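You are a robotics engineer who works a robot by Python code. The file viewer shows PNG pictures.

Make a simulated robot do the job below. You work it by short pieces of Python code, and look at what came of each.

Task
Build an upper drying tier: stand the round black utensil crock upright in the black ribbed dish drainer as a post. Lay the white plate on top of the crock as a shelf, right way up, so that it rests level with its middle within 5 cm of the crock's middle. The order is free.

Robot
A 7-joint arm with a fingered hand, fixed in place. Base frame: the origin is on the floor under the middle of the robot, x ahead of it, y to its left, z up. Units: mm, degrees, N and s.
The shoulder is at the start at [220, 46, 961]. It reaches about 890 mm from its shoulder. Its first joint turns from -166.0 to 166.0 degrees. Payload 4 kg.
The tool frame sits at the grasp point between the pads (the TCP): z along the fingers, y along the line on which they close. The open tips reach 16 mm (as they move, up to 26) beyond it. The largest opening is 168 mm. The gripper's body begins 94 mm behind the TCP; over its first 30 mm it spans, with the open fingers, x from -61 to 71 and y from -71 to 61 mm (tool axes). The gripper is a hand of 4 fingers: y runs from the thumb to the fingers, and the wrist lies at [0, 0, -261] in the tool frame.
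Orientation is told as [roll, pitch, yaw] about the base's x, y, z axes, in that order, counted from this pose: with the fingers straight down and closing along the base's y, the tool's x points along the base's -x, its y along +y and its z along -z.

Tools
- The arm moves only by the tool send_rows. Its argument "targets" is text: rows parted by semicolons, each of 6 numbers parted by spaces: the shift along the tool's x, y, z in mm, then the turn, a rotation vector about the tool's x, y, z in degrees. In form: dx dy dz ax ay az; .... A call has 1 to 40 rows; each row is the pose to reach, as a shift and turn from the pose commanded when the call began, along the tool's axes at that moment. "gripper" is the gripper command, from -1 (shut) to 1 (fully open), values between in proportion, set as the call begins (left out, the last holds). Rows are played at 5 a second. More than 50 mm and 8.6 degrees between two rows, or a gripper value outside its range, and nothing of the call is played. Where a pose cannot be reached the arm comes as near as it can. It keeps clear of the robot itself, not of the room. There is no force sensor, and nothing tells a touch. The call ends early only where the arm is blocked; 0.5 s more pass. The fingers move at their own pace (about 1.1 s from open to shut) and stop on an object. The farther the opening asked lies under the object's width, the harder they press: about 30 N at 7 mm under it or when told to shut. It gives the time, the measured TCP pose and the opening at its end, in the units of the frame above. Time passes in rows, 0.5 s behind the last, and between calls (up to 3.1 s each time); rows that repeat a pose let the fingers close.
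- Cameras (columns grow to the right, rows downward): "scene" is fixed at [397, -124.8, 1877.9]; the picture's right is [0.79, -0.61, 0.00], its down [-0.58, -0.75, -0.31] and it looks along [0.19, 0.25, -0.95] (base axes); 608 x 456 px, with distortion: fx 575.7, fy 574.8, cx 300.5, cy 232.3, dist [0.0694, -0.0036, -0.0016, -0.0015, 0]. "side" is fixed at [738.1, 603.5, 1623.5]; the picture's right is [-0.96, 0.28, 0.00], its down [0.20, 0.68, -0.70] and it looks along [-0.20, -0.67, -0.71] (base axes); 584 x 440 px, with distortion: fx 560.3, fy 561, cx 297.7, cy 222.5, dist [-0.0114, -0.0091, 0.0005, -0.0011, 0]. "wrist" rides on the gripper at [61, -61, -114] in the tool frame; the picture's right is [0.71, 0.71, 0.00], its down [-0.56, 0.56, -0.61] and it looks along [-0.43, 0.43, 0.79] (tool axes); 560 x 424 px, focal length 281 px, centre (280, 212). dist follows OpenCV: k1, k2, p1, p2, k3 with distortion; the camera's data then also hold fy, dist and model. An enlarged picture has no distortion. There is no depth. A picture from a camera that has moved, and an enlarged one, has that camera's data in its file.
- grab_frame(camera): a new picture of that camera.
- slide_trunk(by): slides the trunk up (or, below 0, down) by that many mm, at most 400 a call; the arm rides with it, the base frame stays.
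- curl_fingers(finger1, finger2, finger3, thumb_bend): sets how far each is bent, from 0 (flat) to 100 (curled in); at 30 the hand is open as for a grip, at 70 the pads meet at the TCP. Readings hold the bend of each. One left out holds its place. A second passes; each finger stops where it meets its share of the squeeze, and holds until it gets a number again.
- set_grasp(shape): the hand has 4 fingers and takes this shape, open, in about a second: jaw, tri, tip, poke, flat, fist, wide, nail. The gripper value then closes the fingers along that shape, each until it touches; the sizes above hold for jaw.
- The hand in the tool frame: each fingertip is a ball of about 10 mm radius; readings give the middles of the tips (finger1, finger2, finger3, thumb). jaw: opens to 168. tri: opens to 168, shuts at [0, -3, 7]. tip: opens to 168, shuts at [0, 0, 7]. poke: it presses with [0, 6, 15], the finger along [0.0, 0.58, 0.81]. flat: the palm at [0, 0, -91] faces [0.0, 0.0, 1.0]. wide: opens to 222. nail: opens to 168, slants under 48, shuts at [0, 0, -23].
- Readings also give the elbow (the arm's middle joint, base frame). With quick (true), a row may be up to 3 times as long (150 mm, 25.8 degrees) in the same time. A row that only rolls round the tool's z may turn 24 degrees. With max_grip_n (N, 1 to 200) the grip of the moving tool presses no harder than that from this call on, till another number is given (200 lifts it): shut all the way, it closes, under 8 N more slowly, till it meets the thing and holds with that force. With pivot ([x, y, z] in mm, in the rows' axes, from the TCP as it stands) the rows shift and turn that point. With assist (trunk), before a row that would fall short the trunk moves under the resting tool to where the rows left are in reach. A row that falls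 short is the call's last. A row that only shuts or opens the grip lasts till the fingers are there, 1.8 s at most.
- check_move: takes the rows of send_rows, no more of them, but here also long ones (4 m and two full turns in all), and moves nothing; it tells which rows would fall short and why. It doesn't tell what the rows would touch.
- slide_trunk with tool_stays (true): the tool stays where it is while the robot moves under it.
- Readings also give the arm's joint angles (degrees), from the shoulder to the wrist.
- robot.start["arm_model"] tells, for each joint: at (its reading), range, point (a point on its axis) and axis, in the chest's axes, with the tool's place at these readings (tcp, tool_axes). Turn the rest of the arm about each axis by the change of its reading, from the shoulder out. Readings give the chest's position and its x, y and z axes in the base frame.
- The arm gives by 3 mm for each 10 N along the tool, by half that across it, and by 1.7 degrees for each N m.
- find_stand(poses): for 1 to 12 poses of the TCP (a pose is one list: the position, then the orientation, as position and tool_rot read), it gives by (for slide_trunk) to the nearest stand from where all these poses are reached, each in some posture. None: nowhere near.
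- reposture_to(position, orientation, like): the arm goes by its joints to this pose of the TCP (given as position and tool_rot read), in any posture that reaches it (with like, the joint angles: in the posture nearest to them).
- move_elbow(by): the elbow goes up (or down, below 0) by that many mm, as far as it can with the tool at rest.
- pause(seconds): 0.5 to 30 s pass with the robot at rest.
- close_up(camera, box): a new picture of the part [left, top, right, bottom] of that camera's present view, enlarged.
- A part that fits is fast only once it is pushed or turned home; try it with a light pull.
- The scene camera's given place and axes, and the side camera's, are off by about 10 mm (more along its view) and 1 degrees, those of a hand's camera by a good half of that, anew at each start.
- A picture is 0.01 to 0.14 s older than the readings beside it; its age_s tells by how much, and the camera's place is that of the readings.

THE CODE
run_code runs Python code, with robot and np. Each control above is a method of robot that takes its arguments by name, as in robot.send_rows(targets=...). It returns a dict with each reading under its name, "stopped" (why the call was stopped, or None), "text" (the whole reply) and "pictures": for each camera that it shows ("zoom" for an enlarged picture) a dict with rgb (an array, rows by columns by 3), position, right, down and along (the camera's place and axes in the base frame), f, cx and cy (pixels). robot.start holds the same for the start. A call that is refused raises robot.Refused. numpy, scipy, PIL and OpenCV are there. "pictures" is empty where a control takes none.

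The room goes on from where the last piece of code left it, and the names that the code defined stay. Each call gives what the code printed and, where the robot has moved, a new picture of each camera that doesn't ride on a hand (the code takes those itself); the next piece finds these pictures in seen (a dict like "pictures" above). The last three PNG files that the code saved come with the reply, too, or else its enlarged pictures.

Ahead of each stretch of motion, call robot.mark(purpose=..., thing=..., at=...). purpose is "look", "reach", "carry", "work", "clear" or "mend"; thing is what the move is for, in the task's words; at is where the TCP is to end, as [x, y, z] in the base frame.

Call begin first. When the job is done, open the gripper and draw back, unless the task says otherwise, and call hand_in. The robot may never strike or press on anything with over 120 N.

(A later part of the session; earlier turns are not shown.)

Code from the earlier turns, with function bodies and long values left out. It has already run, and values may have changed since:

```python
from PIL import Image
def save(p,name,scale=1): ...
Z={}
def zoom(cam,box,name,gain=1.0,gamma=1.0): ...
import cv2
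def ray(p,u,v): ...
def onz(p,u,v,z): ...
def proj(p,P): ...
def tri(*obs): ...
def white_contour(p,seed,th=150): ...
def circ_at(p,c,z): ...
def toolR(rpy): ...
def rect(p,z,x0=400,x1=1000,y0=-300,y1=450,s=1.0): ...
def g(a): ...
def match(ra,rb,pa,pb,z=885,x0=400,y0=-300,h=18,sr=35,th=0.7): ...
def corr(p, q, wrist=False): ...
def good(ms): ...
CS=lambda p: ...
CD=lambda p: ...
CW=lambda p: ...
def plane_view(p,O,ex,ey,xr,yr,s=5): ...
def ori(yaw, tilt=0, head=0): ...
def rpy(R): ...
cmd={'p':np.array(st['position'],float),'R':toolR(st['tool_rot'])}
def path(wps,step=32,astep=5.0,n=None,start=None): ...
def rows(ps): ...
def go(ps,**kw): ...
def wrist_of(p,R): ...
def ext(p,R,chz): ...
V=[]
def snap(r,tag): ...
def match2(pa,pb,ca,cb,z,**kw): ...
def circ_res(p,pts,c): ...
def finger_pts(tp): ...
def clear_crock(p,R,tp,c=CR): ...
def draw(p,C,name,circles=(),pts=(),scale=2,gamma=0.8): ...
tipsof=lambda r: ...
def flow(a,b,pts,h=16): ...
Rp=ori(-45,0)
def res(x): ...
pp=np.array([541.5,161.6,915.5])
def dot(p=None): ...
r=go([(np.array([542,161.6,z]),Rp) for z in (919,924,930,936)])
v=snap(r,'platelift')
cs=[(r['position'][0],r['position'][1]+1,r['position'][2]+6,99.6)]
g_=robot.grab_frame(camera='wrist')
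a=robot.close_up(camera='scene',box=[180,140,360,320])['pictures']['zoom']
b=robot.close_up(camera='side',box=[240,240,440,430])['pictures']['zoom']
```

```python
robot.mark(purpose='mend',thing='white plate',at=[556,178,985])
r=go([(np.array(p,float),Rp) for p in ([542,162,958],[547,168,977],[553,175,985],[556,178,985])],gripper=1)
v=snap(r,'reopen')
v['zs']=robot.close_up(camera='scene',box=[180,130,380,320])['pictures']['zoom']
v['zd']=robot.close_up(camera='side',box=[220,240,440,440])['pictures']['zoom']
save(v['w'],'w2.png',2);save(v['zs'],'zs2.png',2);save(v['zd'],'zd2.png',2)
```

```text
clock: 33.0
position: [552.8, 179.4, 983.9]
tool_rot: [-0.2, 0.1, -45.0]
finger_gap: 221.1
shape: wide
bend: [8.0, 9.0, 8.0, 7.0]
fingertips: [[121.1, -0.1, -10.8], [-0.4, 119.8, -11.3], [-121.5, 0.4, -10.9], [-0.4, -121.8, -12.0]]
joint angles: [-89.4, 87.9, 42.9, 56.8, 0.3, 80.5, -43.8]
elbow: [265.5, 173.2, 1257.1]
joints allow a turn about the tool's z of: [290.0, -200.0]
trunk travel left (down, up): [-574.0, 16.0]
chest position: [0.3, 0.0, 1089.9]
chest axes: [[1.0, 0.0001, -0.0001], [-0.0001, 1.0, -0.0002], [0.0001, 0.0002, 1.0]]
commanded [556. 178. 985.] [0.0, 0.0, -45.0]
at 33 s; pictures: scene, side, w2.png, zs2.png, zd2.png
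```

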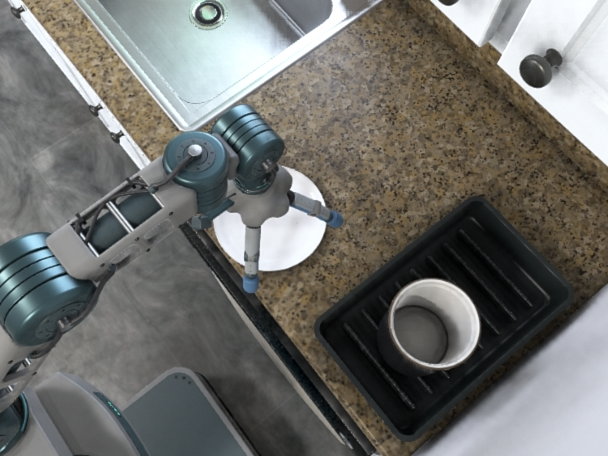

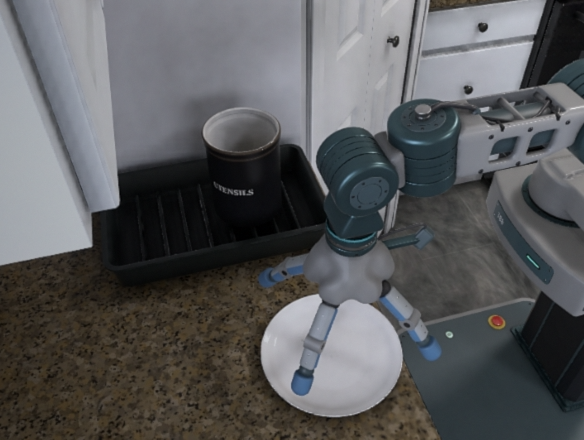

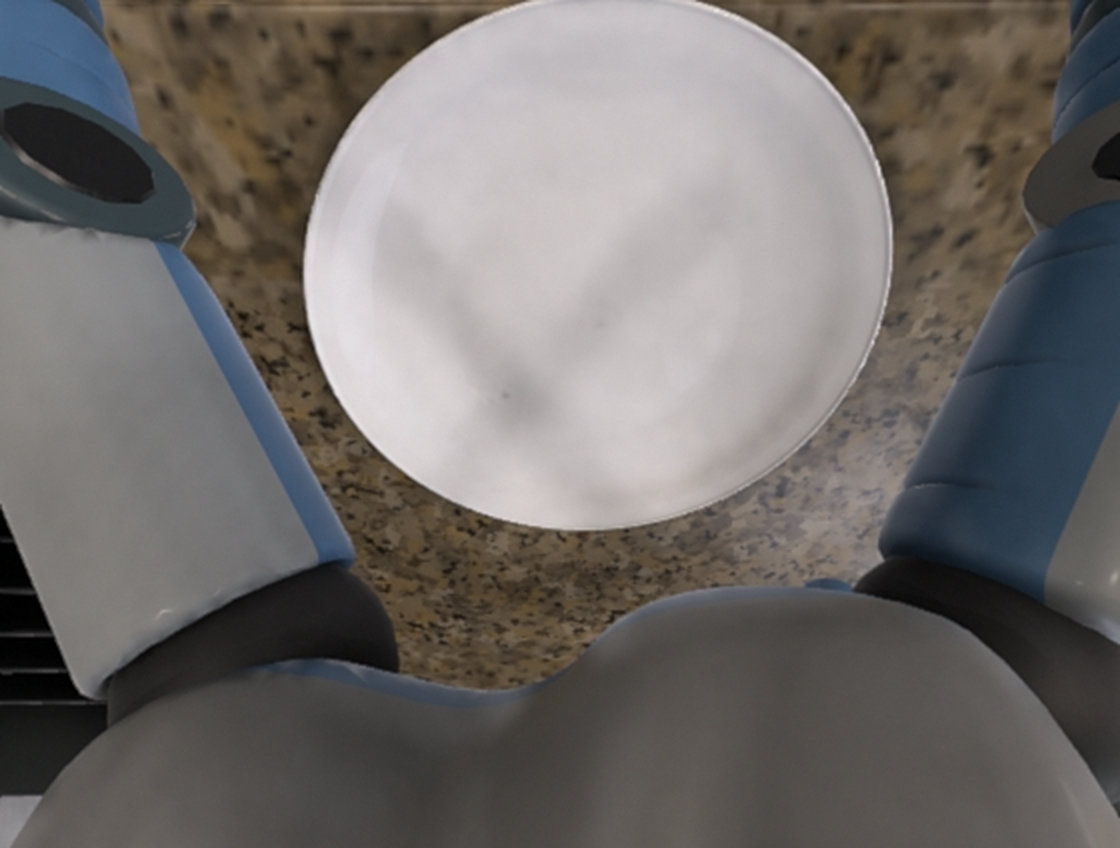

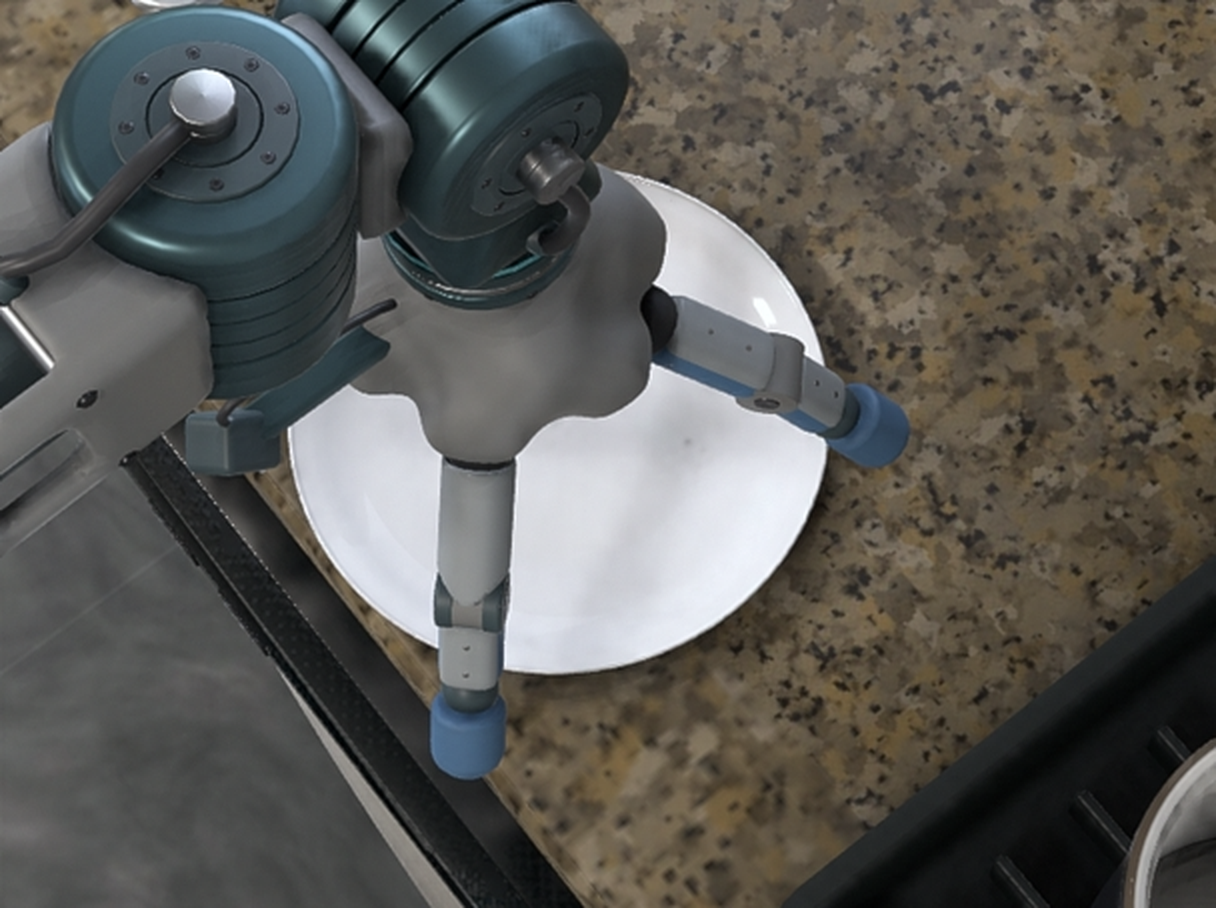

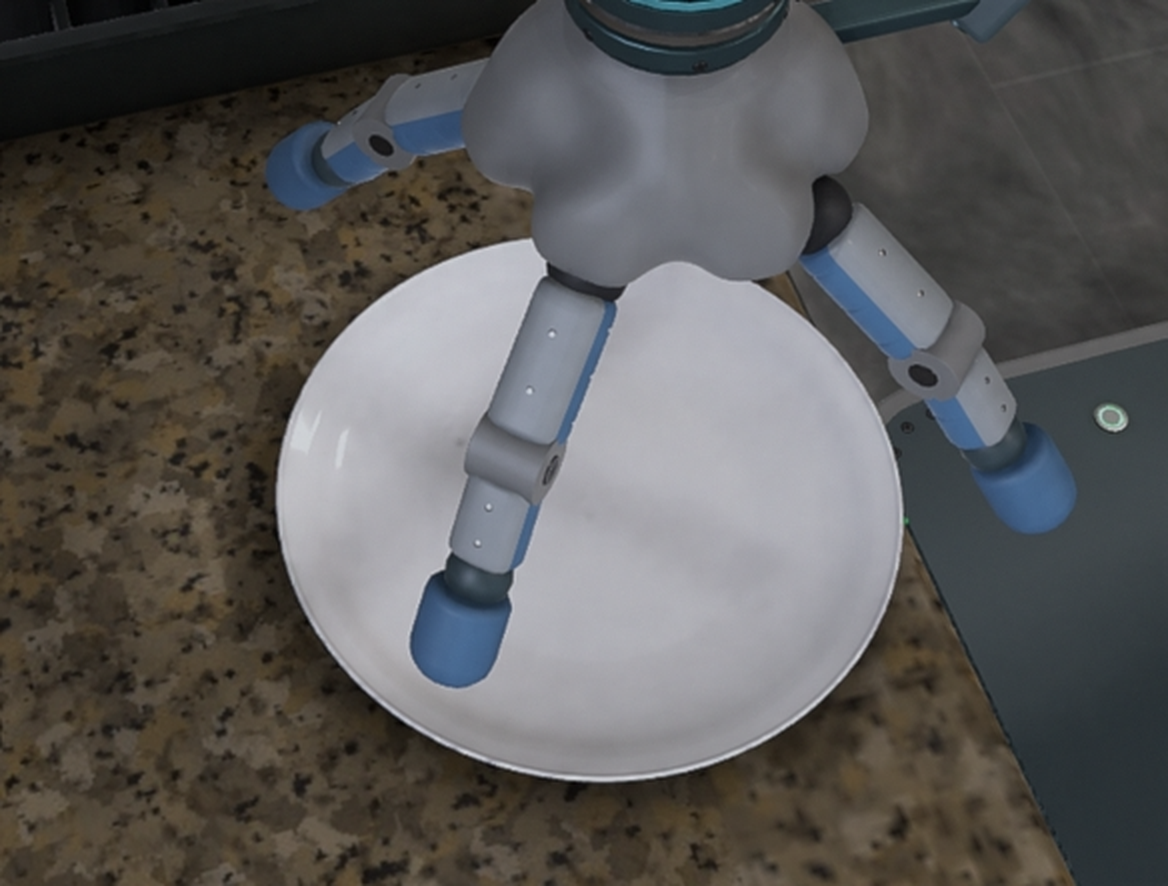

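```python
kw5=np.array([(304,270),(312,215),(350,135),(420,58),(510,8),(720,10),(810,65),(870,150),(892,245),(875,335),(820,425),(720,500),(600,530),(480,515),(380,455),(322,365)],float)/2-0.25
kd5=np.array([(277,495),(295,400),(360,315),(450,258),(800,315),(870,390),(903,510),(880,615),(790,720),(610,782),(450,748),(330,650)],float)/2-0.25
ks5=np.array([(288,440),(305,520),(360,600),(430,650),(550,674),(660,655),(760,590),(815,505),(818,340),(770,255),(700,198),(630,174)],float)/2-0.25
for z in (923,926,929): print(z,circ_at(CW(v['w']),kw5,z),circ_at(CD(v['zd']),kd5,z),circ_at(CS(v['zs']),ks5,z))
vg=[x for x in V if x['tag']=='plategrip'][0];va=[x for x in V if x['tag']=='atplate'][0]
ims=[]
for vv in (va,vg):
    R=toolR(vv['r']['tool_rot']);O=np.array(vv['r']['position'])
    ims.append(plane_view(CD(vv['zd']),O,R[:,0],R[:,2],(40,150),(-100,20),6))
Image.fromarray(np.hstack(ims)).save('prof.png')
a=np.asarray(vg['zd']['rgb']);Image.fromarray(np.hstack([cv2.resize(a[y:y+110,x:x+110],None,fx=5,fy=5,interpolation=cv2.INTER_CUBIC) for x,y in [(85,100),(140,300),(380,235)]])).save('pads.png')
```

```text
923 (array([577. , 187.4, 102.2]), np.float64(0.75)) (array([573.5, 184.7, 100.3]), np.float64(0.54)) (array([574.6, 188. , 100.8]), np.float64(0.5))
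926 (array([575.3, 187.1, 100.5]), np.float64(0.74)) (array([574.1, 186.4,  99.9]), np.float64(0.53)) (array([574. , 187. , 100.5]), np.float64(0.49))
929 (array([573.5, 186.9,  98.8]), np.float64(0.72)) (array([574.8, 188.2,  99.5]), np.float64(0.53)) (array([573.5, 186.1, 100.2]), np.float64(0.49))
at 33 s; pictures: prof.png, pads.png
```

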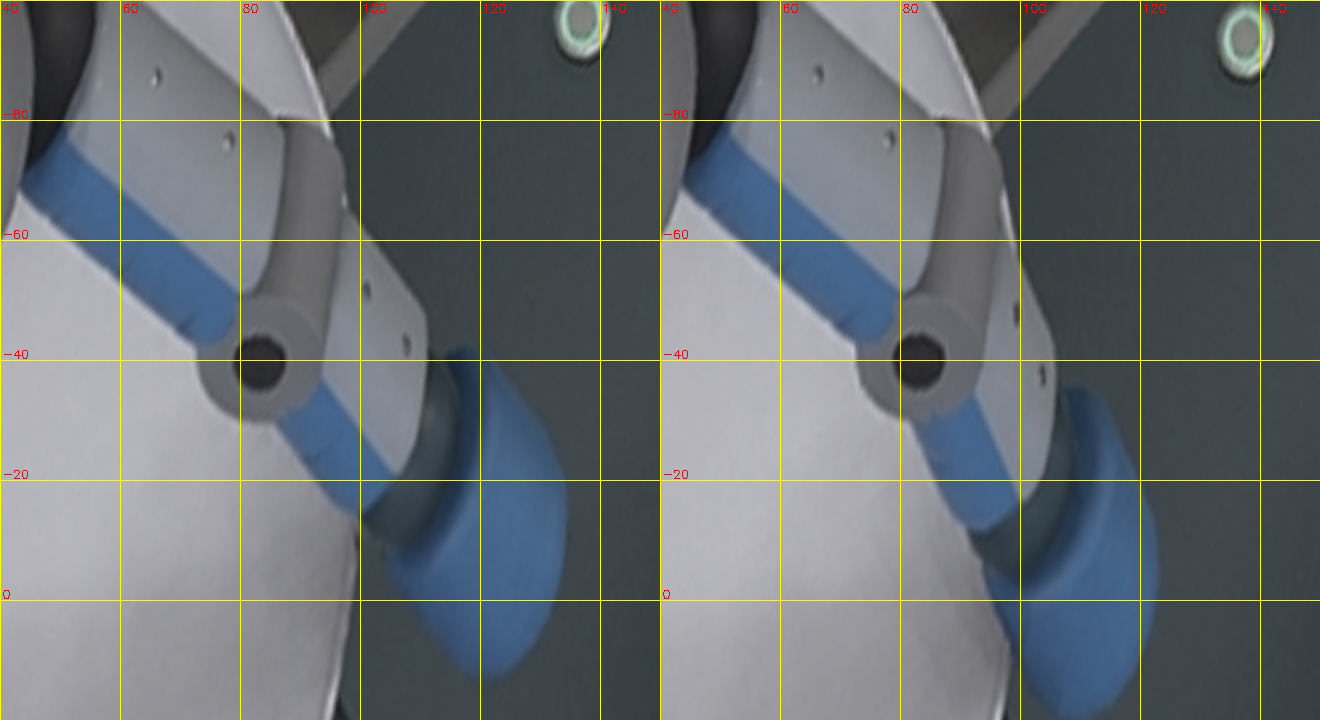

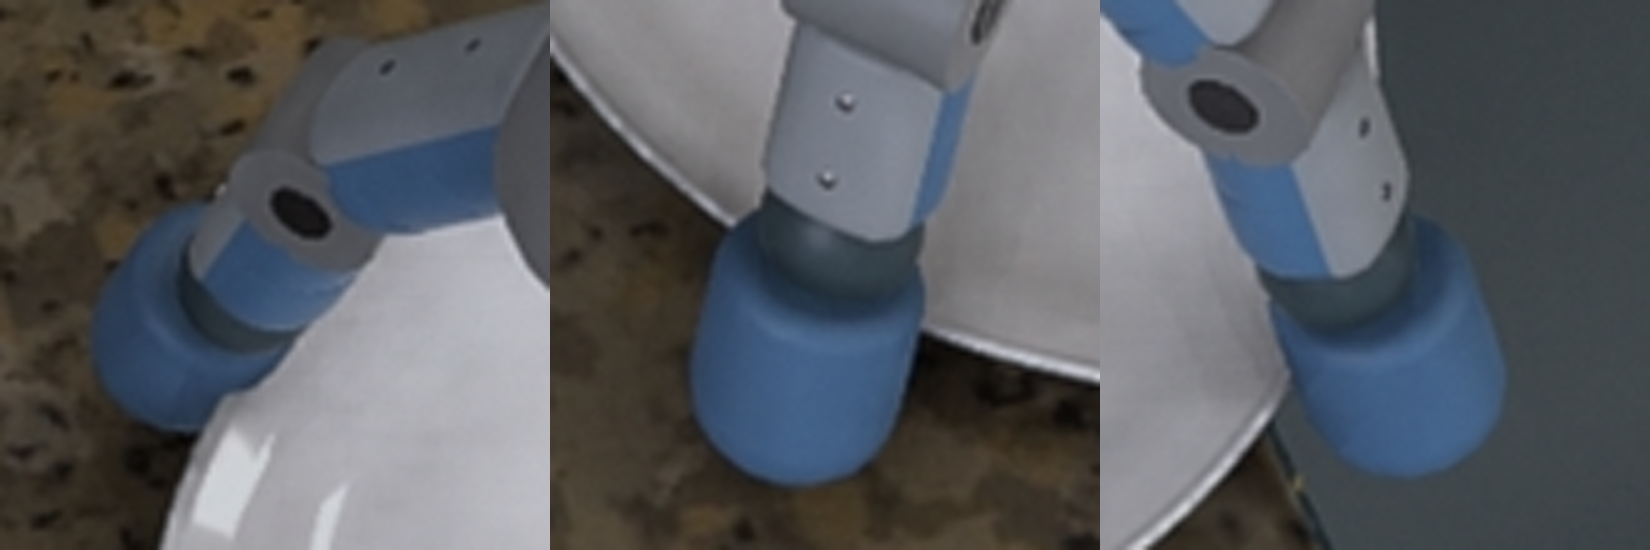

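```python
robot.mark(purpose='reach',thing='white plate',at=[575,187,913])
ps=[(np.array(p,float),Rp) for p in ([563,181,978],[571,185,964],[575,186.5,948],[575.2,186.5,932],[575.2,186.5,921],[575.2,186.5,915],[575.2,186.5,913])]
r=go(ps)
def views(tag,cs,sb=[190,140,370,310],db=[235,250,435,440]):
    v=snap(r,tag)
    v['zs']=robot.close_up(camera='scene',box=sb)['pictures']['zoom']
    v['zd']=robot.close_up(camera='side',box=db)['pictures']['zoom']
    print(tipsof(r).round(1))
    draw(v['w'],CW,'w2.png',cs,tipsof(r));draw(v['zs'],CS,'zs2.png',cs,tipsof(r));draw(v['zd'],CD,'zd2.png',cs,tipsof(r))
    return v
v=views('atplate2',[(574.3,186.8,926,99.8)])
```

```text
clock: 34.9
position: [572.5, 186.3, 912.1]
tool_rot: [-0.1, 0.1, -45.0]
finger_gap: 221.1
shape: wide
bend: [8.0, 9.0, 8.0, 7.0]
fingertips: [[121.1, -0.1, -10.8], [-0.4, 119.8, -11.3], [-121.5, 0.4, -10.9], [-0.4, -121.8, -12.0]]
joint angles: [-88.4, 86.1, 50.8, 56.8, 0.0, 72.5, -42.8]
elbow: [288.2, 176.7, 1225.7]
joints allow a turn about the tool's z of: [210.0, -130.0]
trunk travel left (down, up): [-574.0, 16.0]
chest position: [0.2, 0.0, 1087.9]
chest axes: [[1.0, 0.0, 0.0], [0.0, 1.0, -0.0002], [0.0, 0.0002, 1.0]]
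commanded [575.2 186.5 913. ] [0.0, 0.0, -45.0]
[[486.8 271.9 923.1]
 [657.5 270.7 923.2]
 [658.7 100.7 922.8]
 [486.7  99.9 924.3]]
at 35 s; pictures: scene, side, w2.png, zs2.png, zd2.png
```

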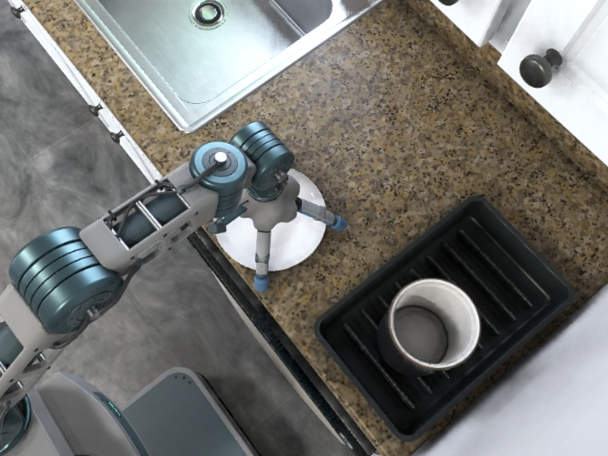

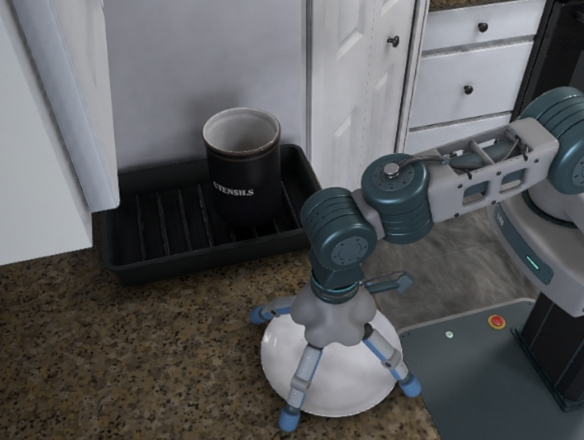

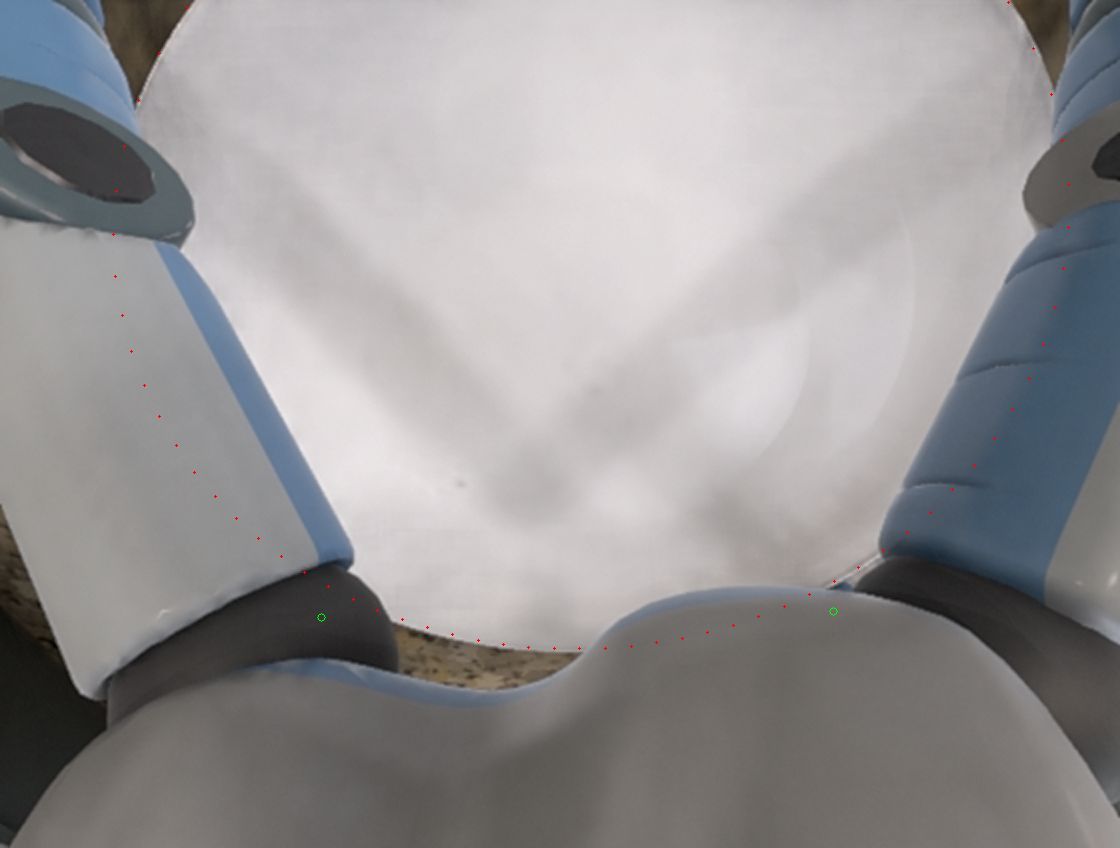

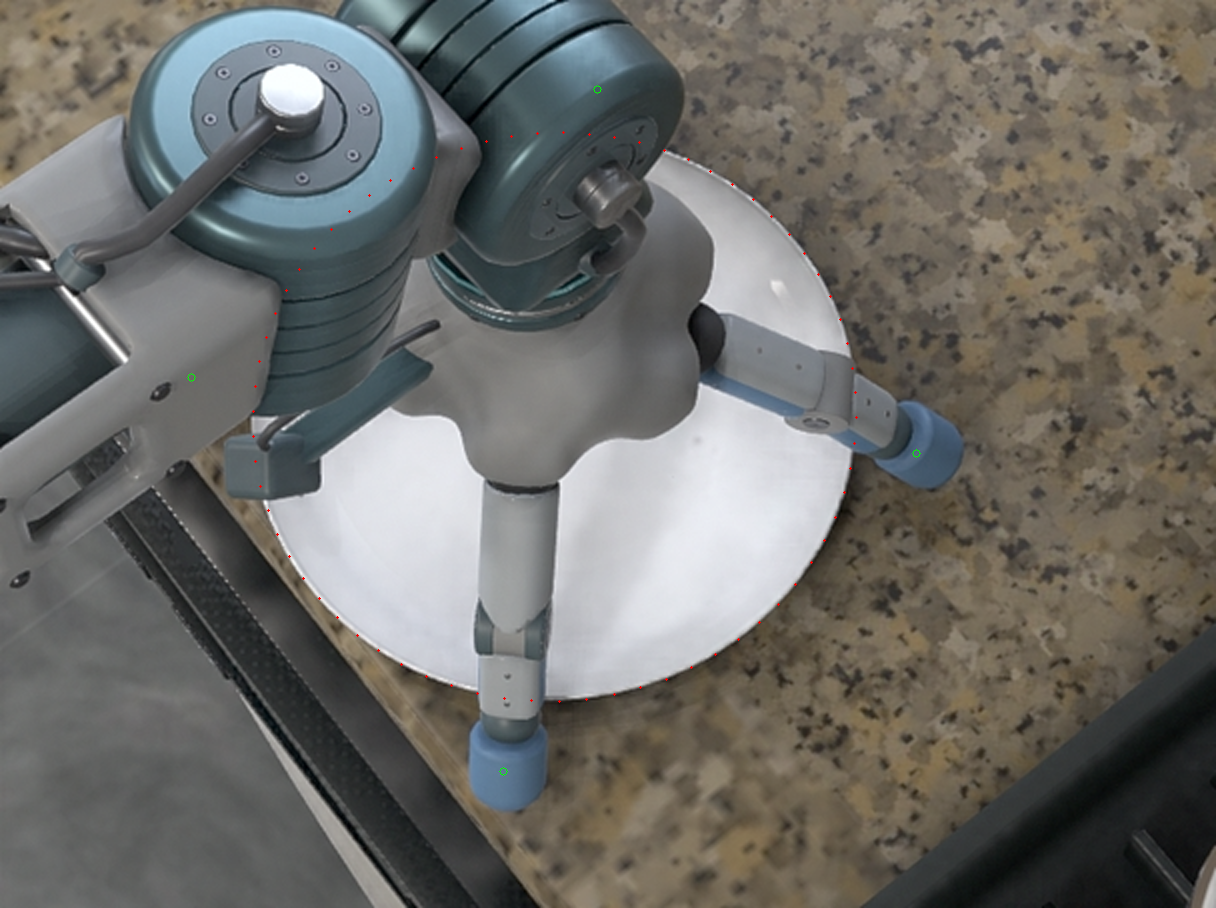

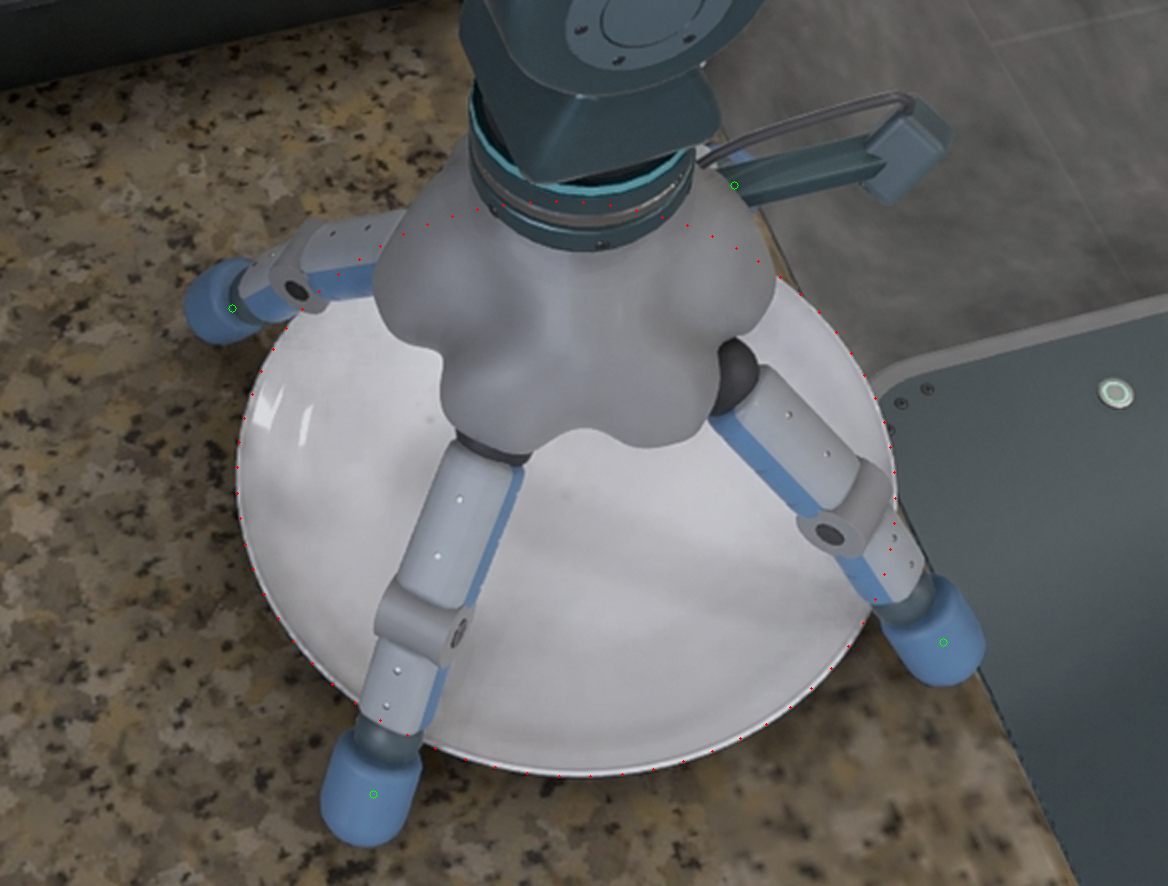

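```python
r=go([(cmd['p'],cmd['R'])],gripper=0.62)
v=views('plategrip2',[(574.3,186.8,926,99.8)])
print(dot())
```

```text
clock: 36.0
position: [573.7, 185.7, 913.8]
tool_rot: [0.0, 0.1, -45.0]
finger_gap: 208.4
shape: wide
bend: [15.0, 16.0, 15.0, 7.0]
fingertips: [[113.2, -0.4, -6.3], [0.0, 112.1, -6.7], [-112.9, -0.1, -5.2], [0.6, -111.5, -4.6]]
joint angles: [-88.2, 86.1, 50.7, 56.7, -0.3, 72.7, -42.6]
elbow: [290.6, 173.1, 1227.7]
joints allow a turn about the tool's z of: [210.0, -130.0]
trunk travel left (down, up): [-574.0, 16.0]
chest position: [-0.0, 0.0, 1088.0]
chest axes: [[1.0, 0.0001, 0.0002], [-0.0001, 1.0, -0.0002], [-0.0002, 0.0002, 1.0]]
commanded [575.2 186.5 913. ] [0.0, 0.0, -45.0]
[[493.4 265.5 920.3]
 [653.  265.  920.5]
 [653.5 105.8 918.8]
 [494.4 107.3 918.4]]
(array([229.14, 240.19]), -13.4)
at 36 s; pictures: scene, side, w2.png, zs2.png, zd2.png
```

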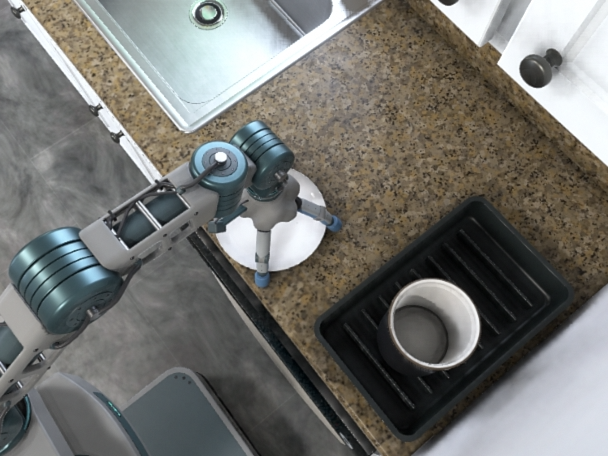

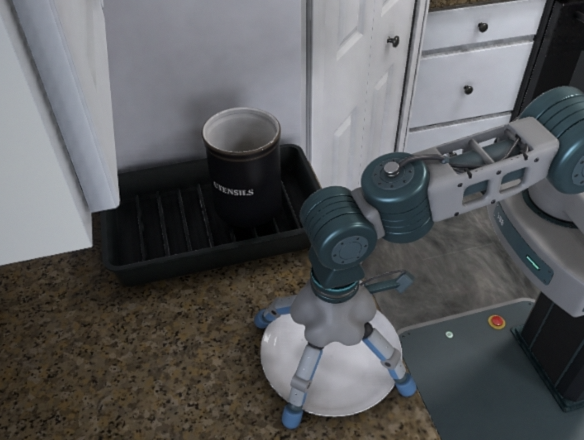

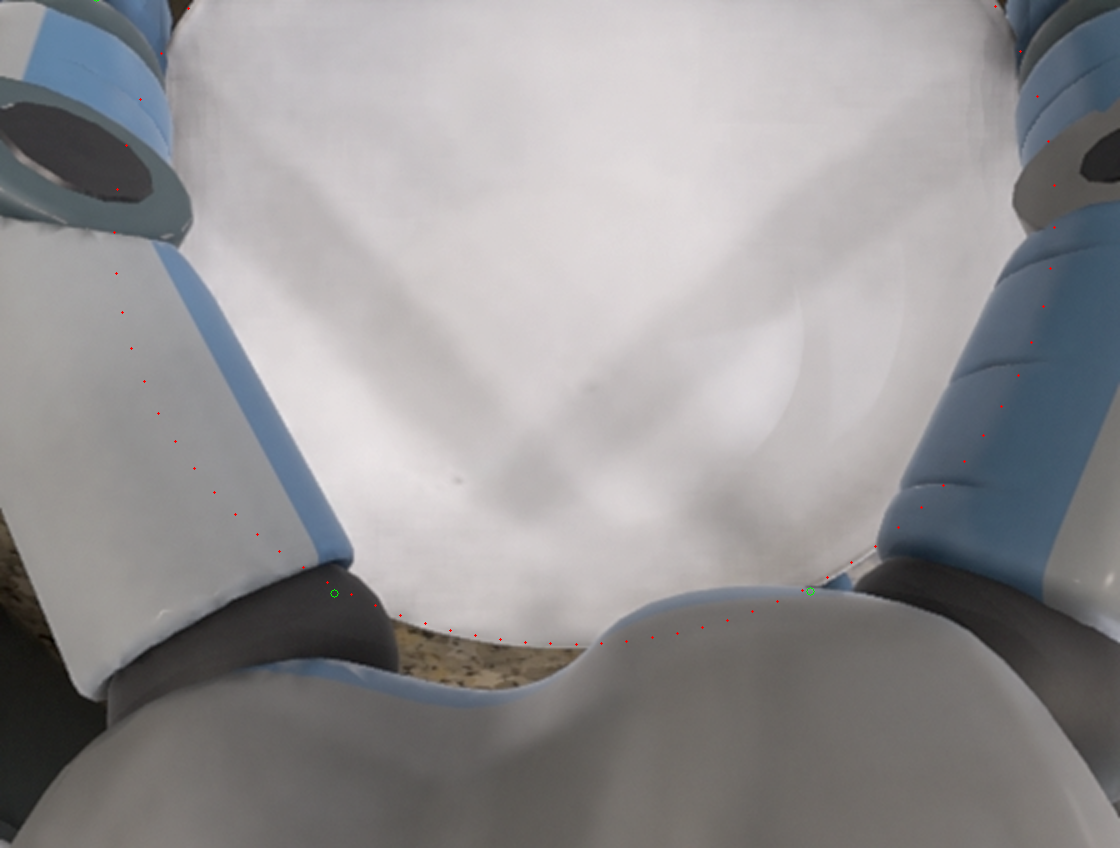

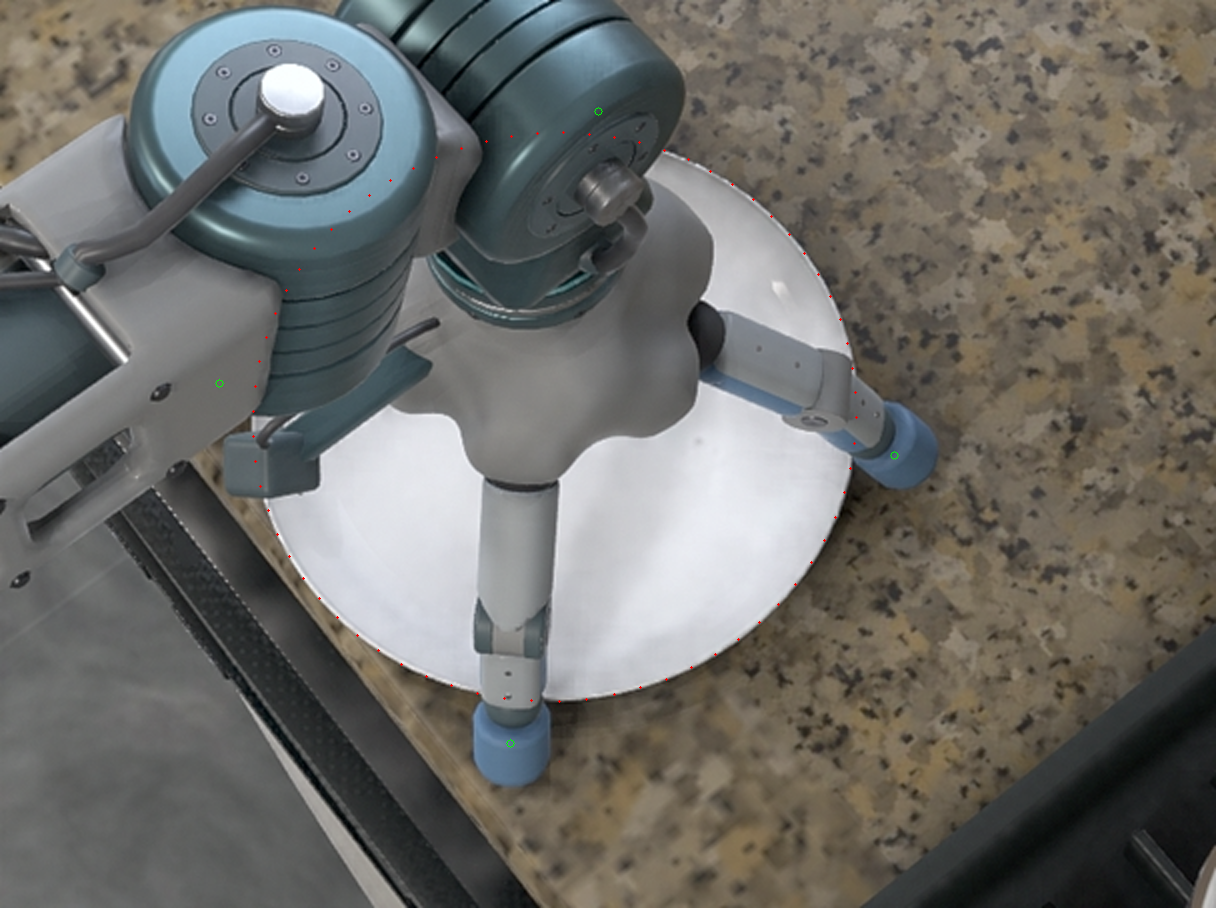

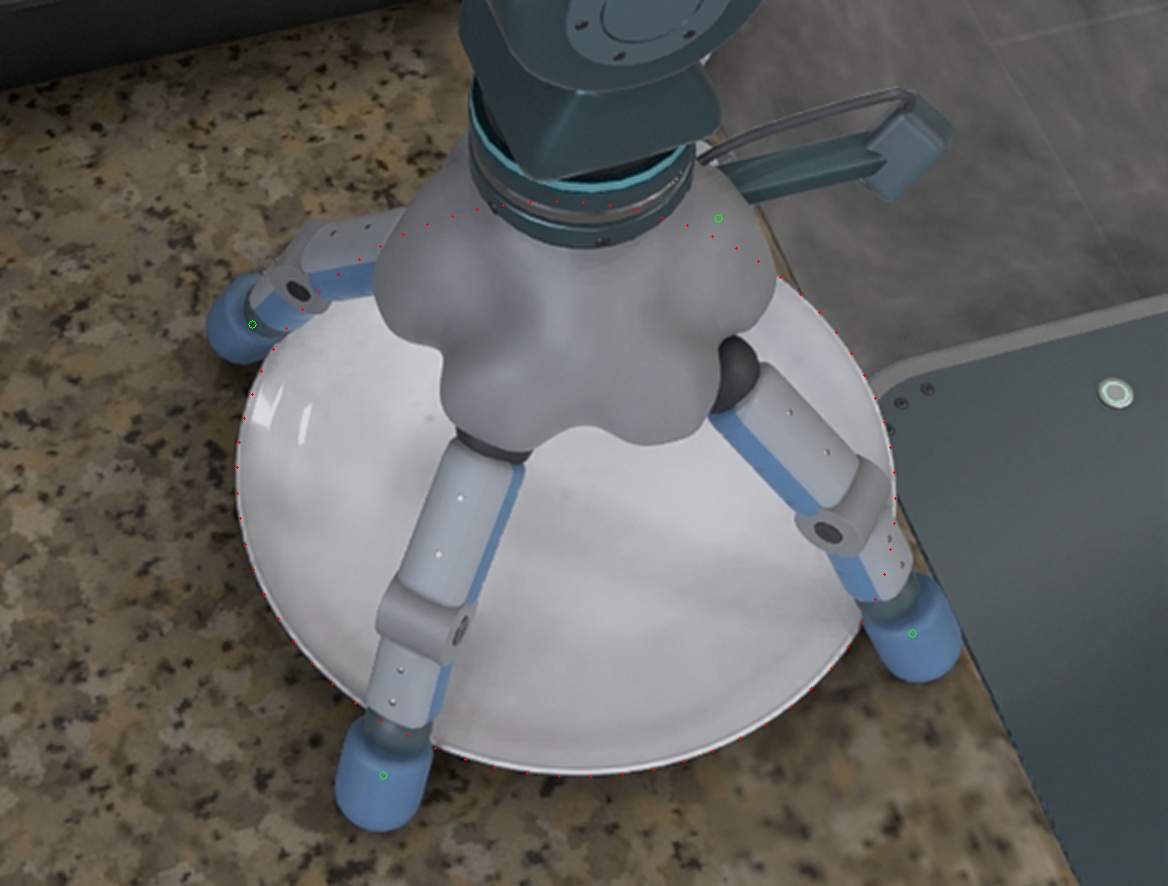

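```python
r=robot.pause(seconds=1.5);print(r['text']);print(tipsof(r).round(1));print(dot())
```

```text
clock: 37.5
position: [573.6, 185.6, 913.8]
tool_rot: [0.0, 0.0, -45.0]
finger_gap: 208.1
shape: wide
bend: [15.0, 15.0, 15.0, 6.0]
fingertips: [[113.2, -0.4, -6.3], [-0.1, 112.8, -5.9], [-113.1, -1.1, -6.9], [0.6, -111.5, -4.6]]
joint angles: [-88.3, 86.1, 50.7, 56.8, -0.3, 72.7, -42.6]
elbow: [291.2, 177.7, 1227.3]
trunk travel left (down, up): [-574.0, 16.0]
chest position: [-0.0, 0.0, 1088.0]
chest axes: [[1.0, 0.0, 0.0002], [0.0, 1.0, -0.0002], [-0.0002, 0.0002, 1.0]]
[[493.3 265.4 920.1]
 [653.4 265.3 919.7]
 [652.8 104.8 920.7]
 [494.3 107.2 918.4]]
(array([229.14, 240.19]), -12.8)
at 38 s; pictures: scene, side, 145_zoom.png
```

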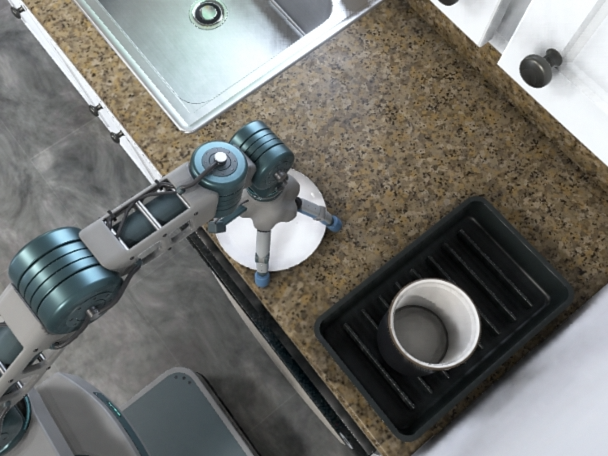

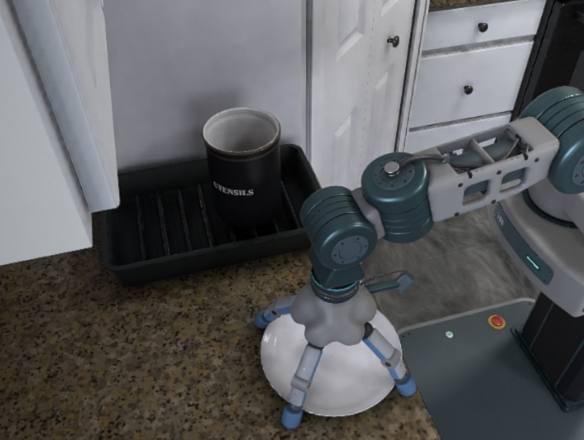

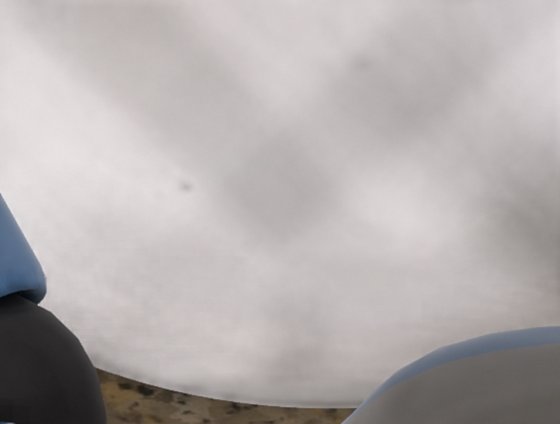

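```python
robot.mark(purpose='carry',thing='white plate',at=[627,-131,1105])
r=go([(np.array([575.2,186.5,z]),Rp) for z in (915,918,921.5,925)])
print('dot',dot())
v=views('platelift2',[(r['position'][0]+0.7,r['position'][1]+1.1,r['position'][2]+12.2,99.8)])
```

```text
clock: 38.8
position: [573.8, 187.2, 923.8]
tool_rot: [-0.2, -0.1, -44.9]
finger_gap: 201.8
shape: wide
bend: [18.0, 19.0, 18.0, 32.0]
fingertips: [[108.8, 0.5, -4.1], [-0.1, 106.4, -3.8], [-109.6, 0.0, -4.1], [-0.2, -107.8, -3.3]]
joint angles: [-87.9, 85.6, 49.5, 56.7, 0.1, 73.9, -42.8]
elbow: [289.2, 176.0, 1233.7]
joints allow a turn about the tool's z of: [210.0, -130.0]
trunk travel left (down, up): [-574.0, 16.0]
chest position: [0.3, 0.0, 1087.9]
chest axes: [[1.0, -0.0001, -0.0001], [0.0001, 1.0, -0.0002], [0.0001, 0.0002, 1.0]]
commanded [575.2 186.5 925. ] [0.0, 0.0, -45.0]
dot (array([229.14, 228.49]), -15.3)
[[497.1 264.4 927.7]
 [649.  262.5 927.2]
 [651.4 109.9 928.1]
 [497.9 110.7 927.5]]
at 39 s; pictures: scene, side, w2.png, zs2.png, zd2.png
```

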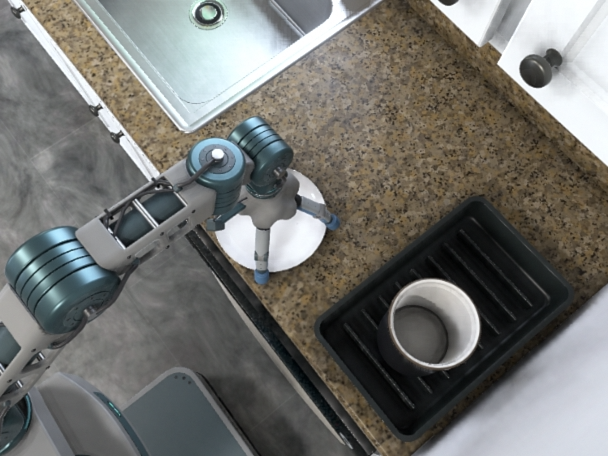

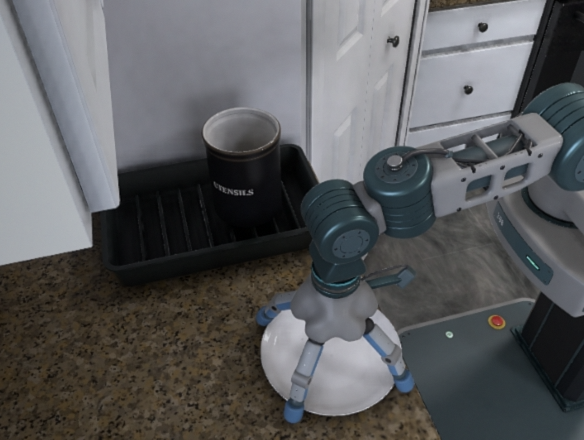

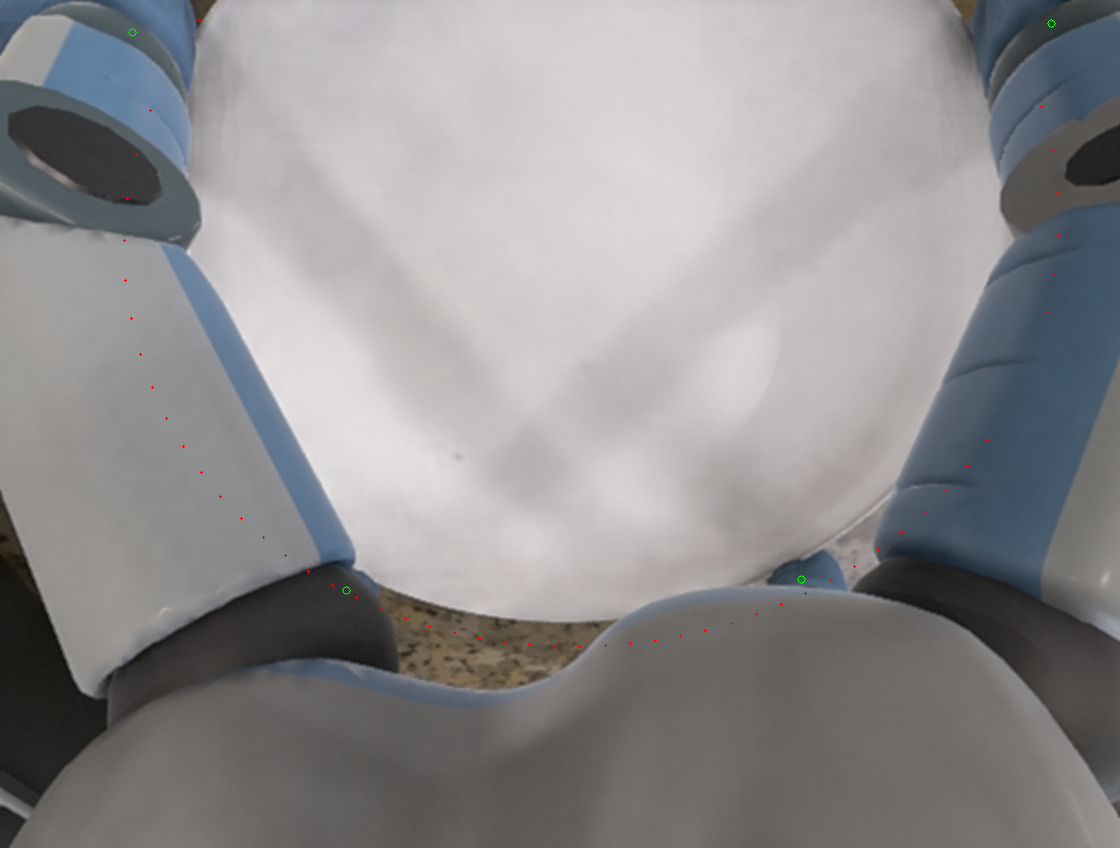

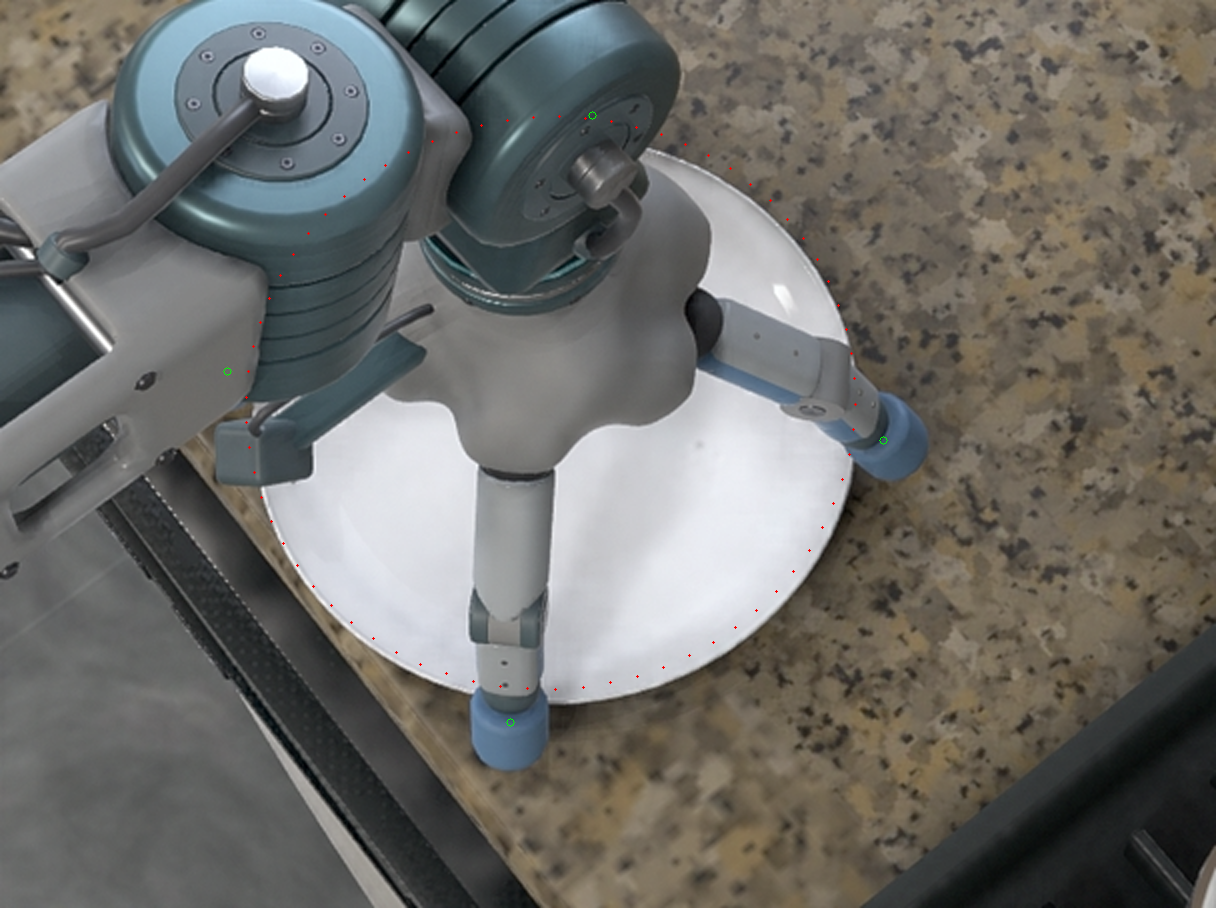

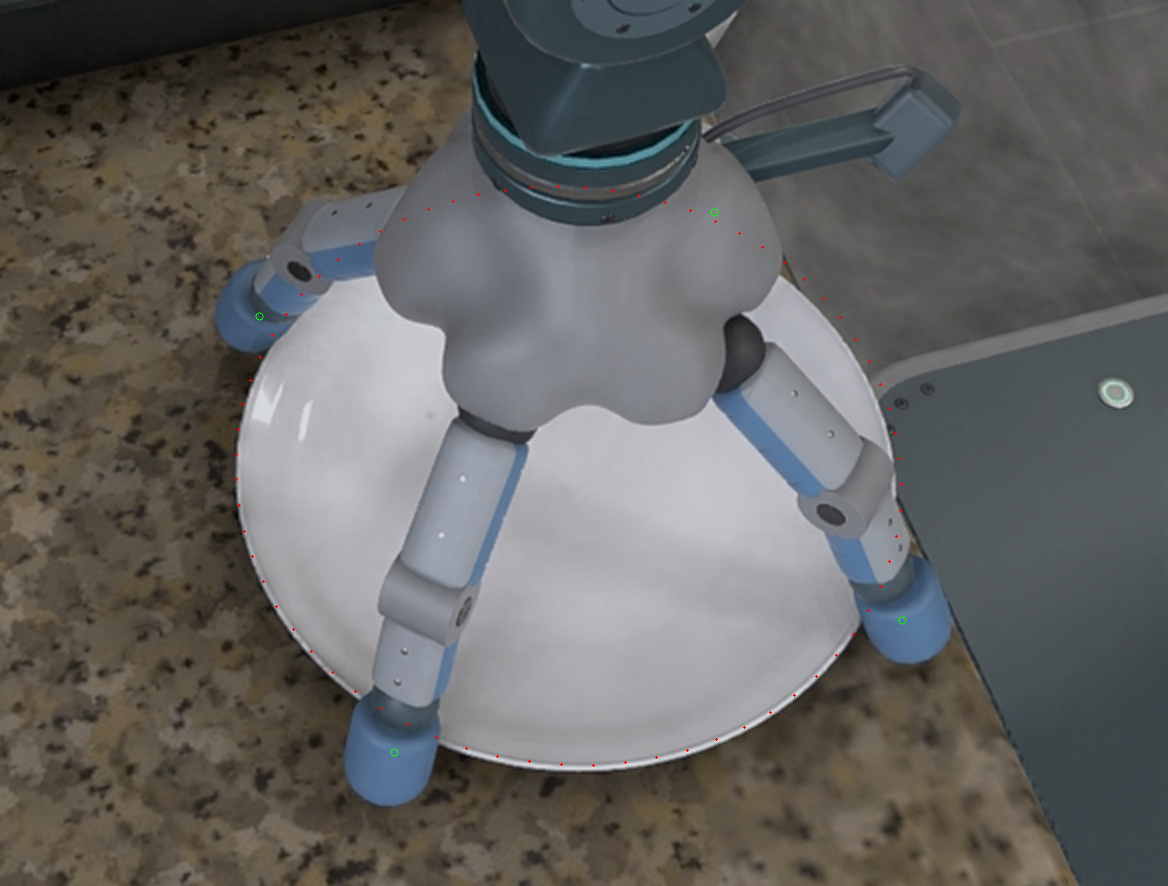

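```python
a=robot.close_up(camera='scene',box=[120,150,260,300])['pictures']['zoom'];Z['dw1']=a
b=robot.close_up(camera='scene',box=[200,250,390,456])['pictures']['zoom'];Z['dw2']=b
def gam(p,g=0.5,s=2): return cv2.resize((255*(np.asarray(p['rgb'])/255.)**g).astype('uint8'),None,fx=s,fy=s,interpolation=cv2.INTER_CUBIC)
Image.fromarray(gam(Z['sh'])).save('a.png');Image.fromarray(gam(V[0]['z'])).save('b.png');Image.fromarray(gam(b)).save('c.png')
vg=[x for x in V if x['tag']=='plategrip2'][0];vl=V[-1]
P=onz(CW(vg['w']),229.14,240.19,912.5);print(P,proj(CW(vl['w']),P))
```

```text
[608.14043553 151.73142787 912.5       ] [[231.05393664 230.55515197]]
at 39 s; pictures: a.png, b.png, c.png
```

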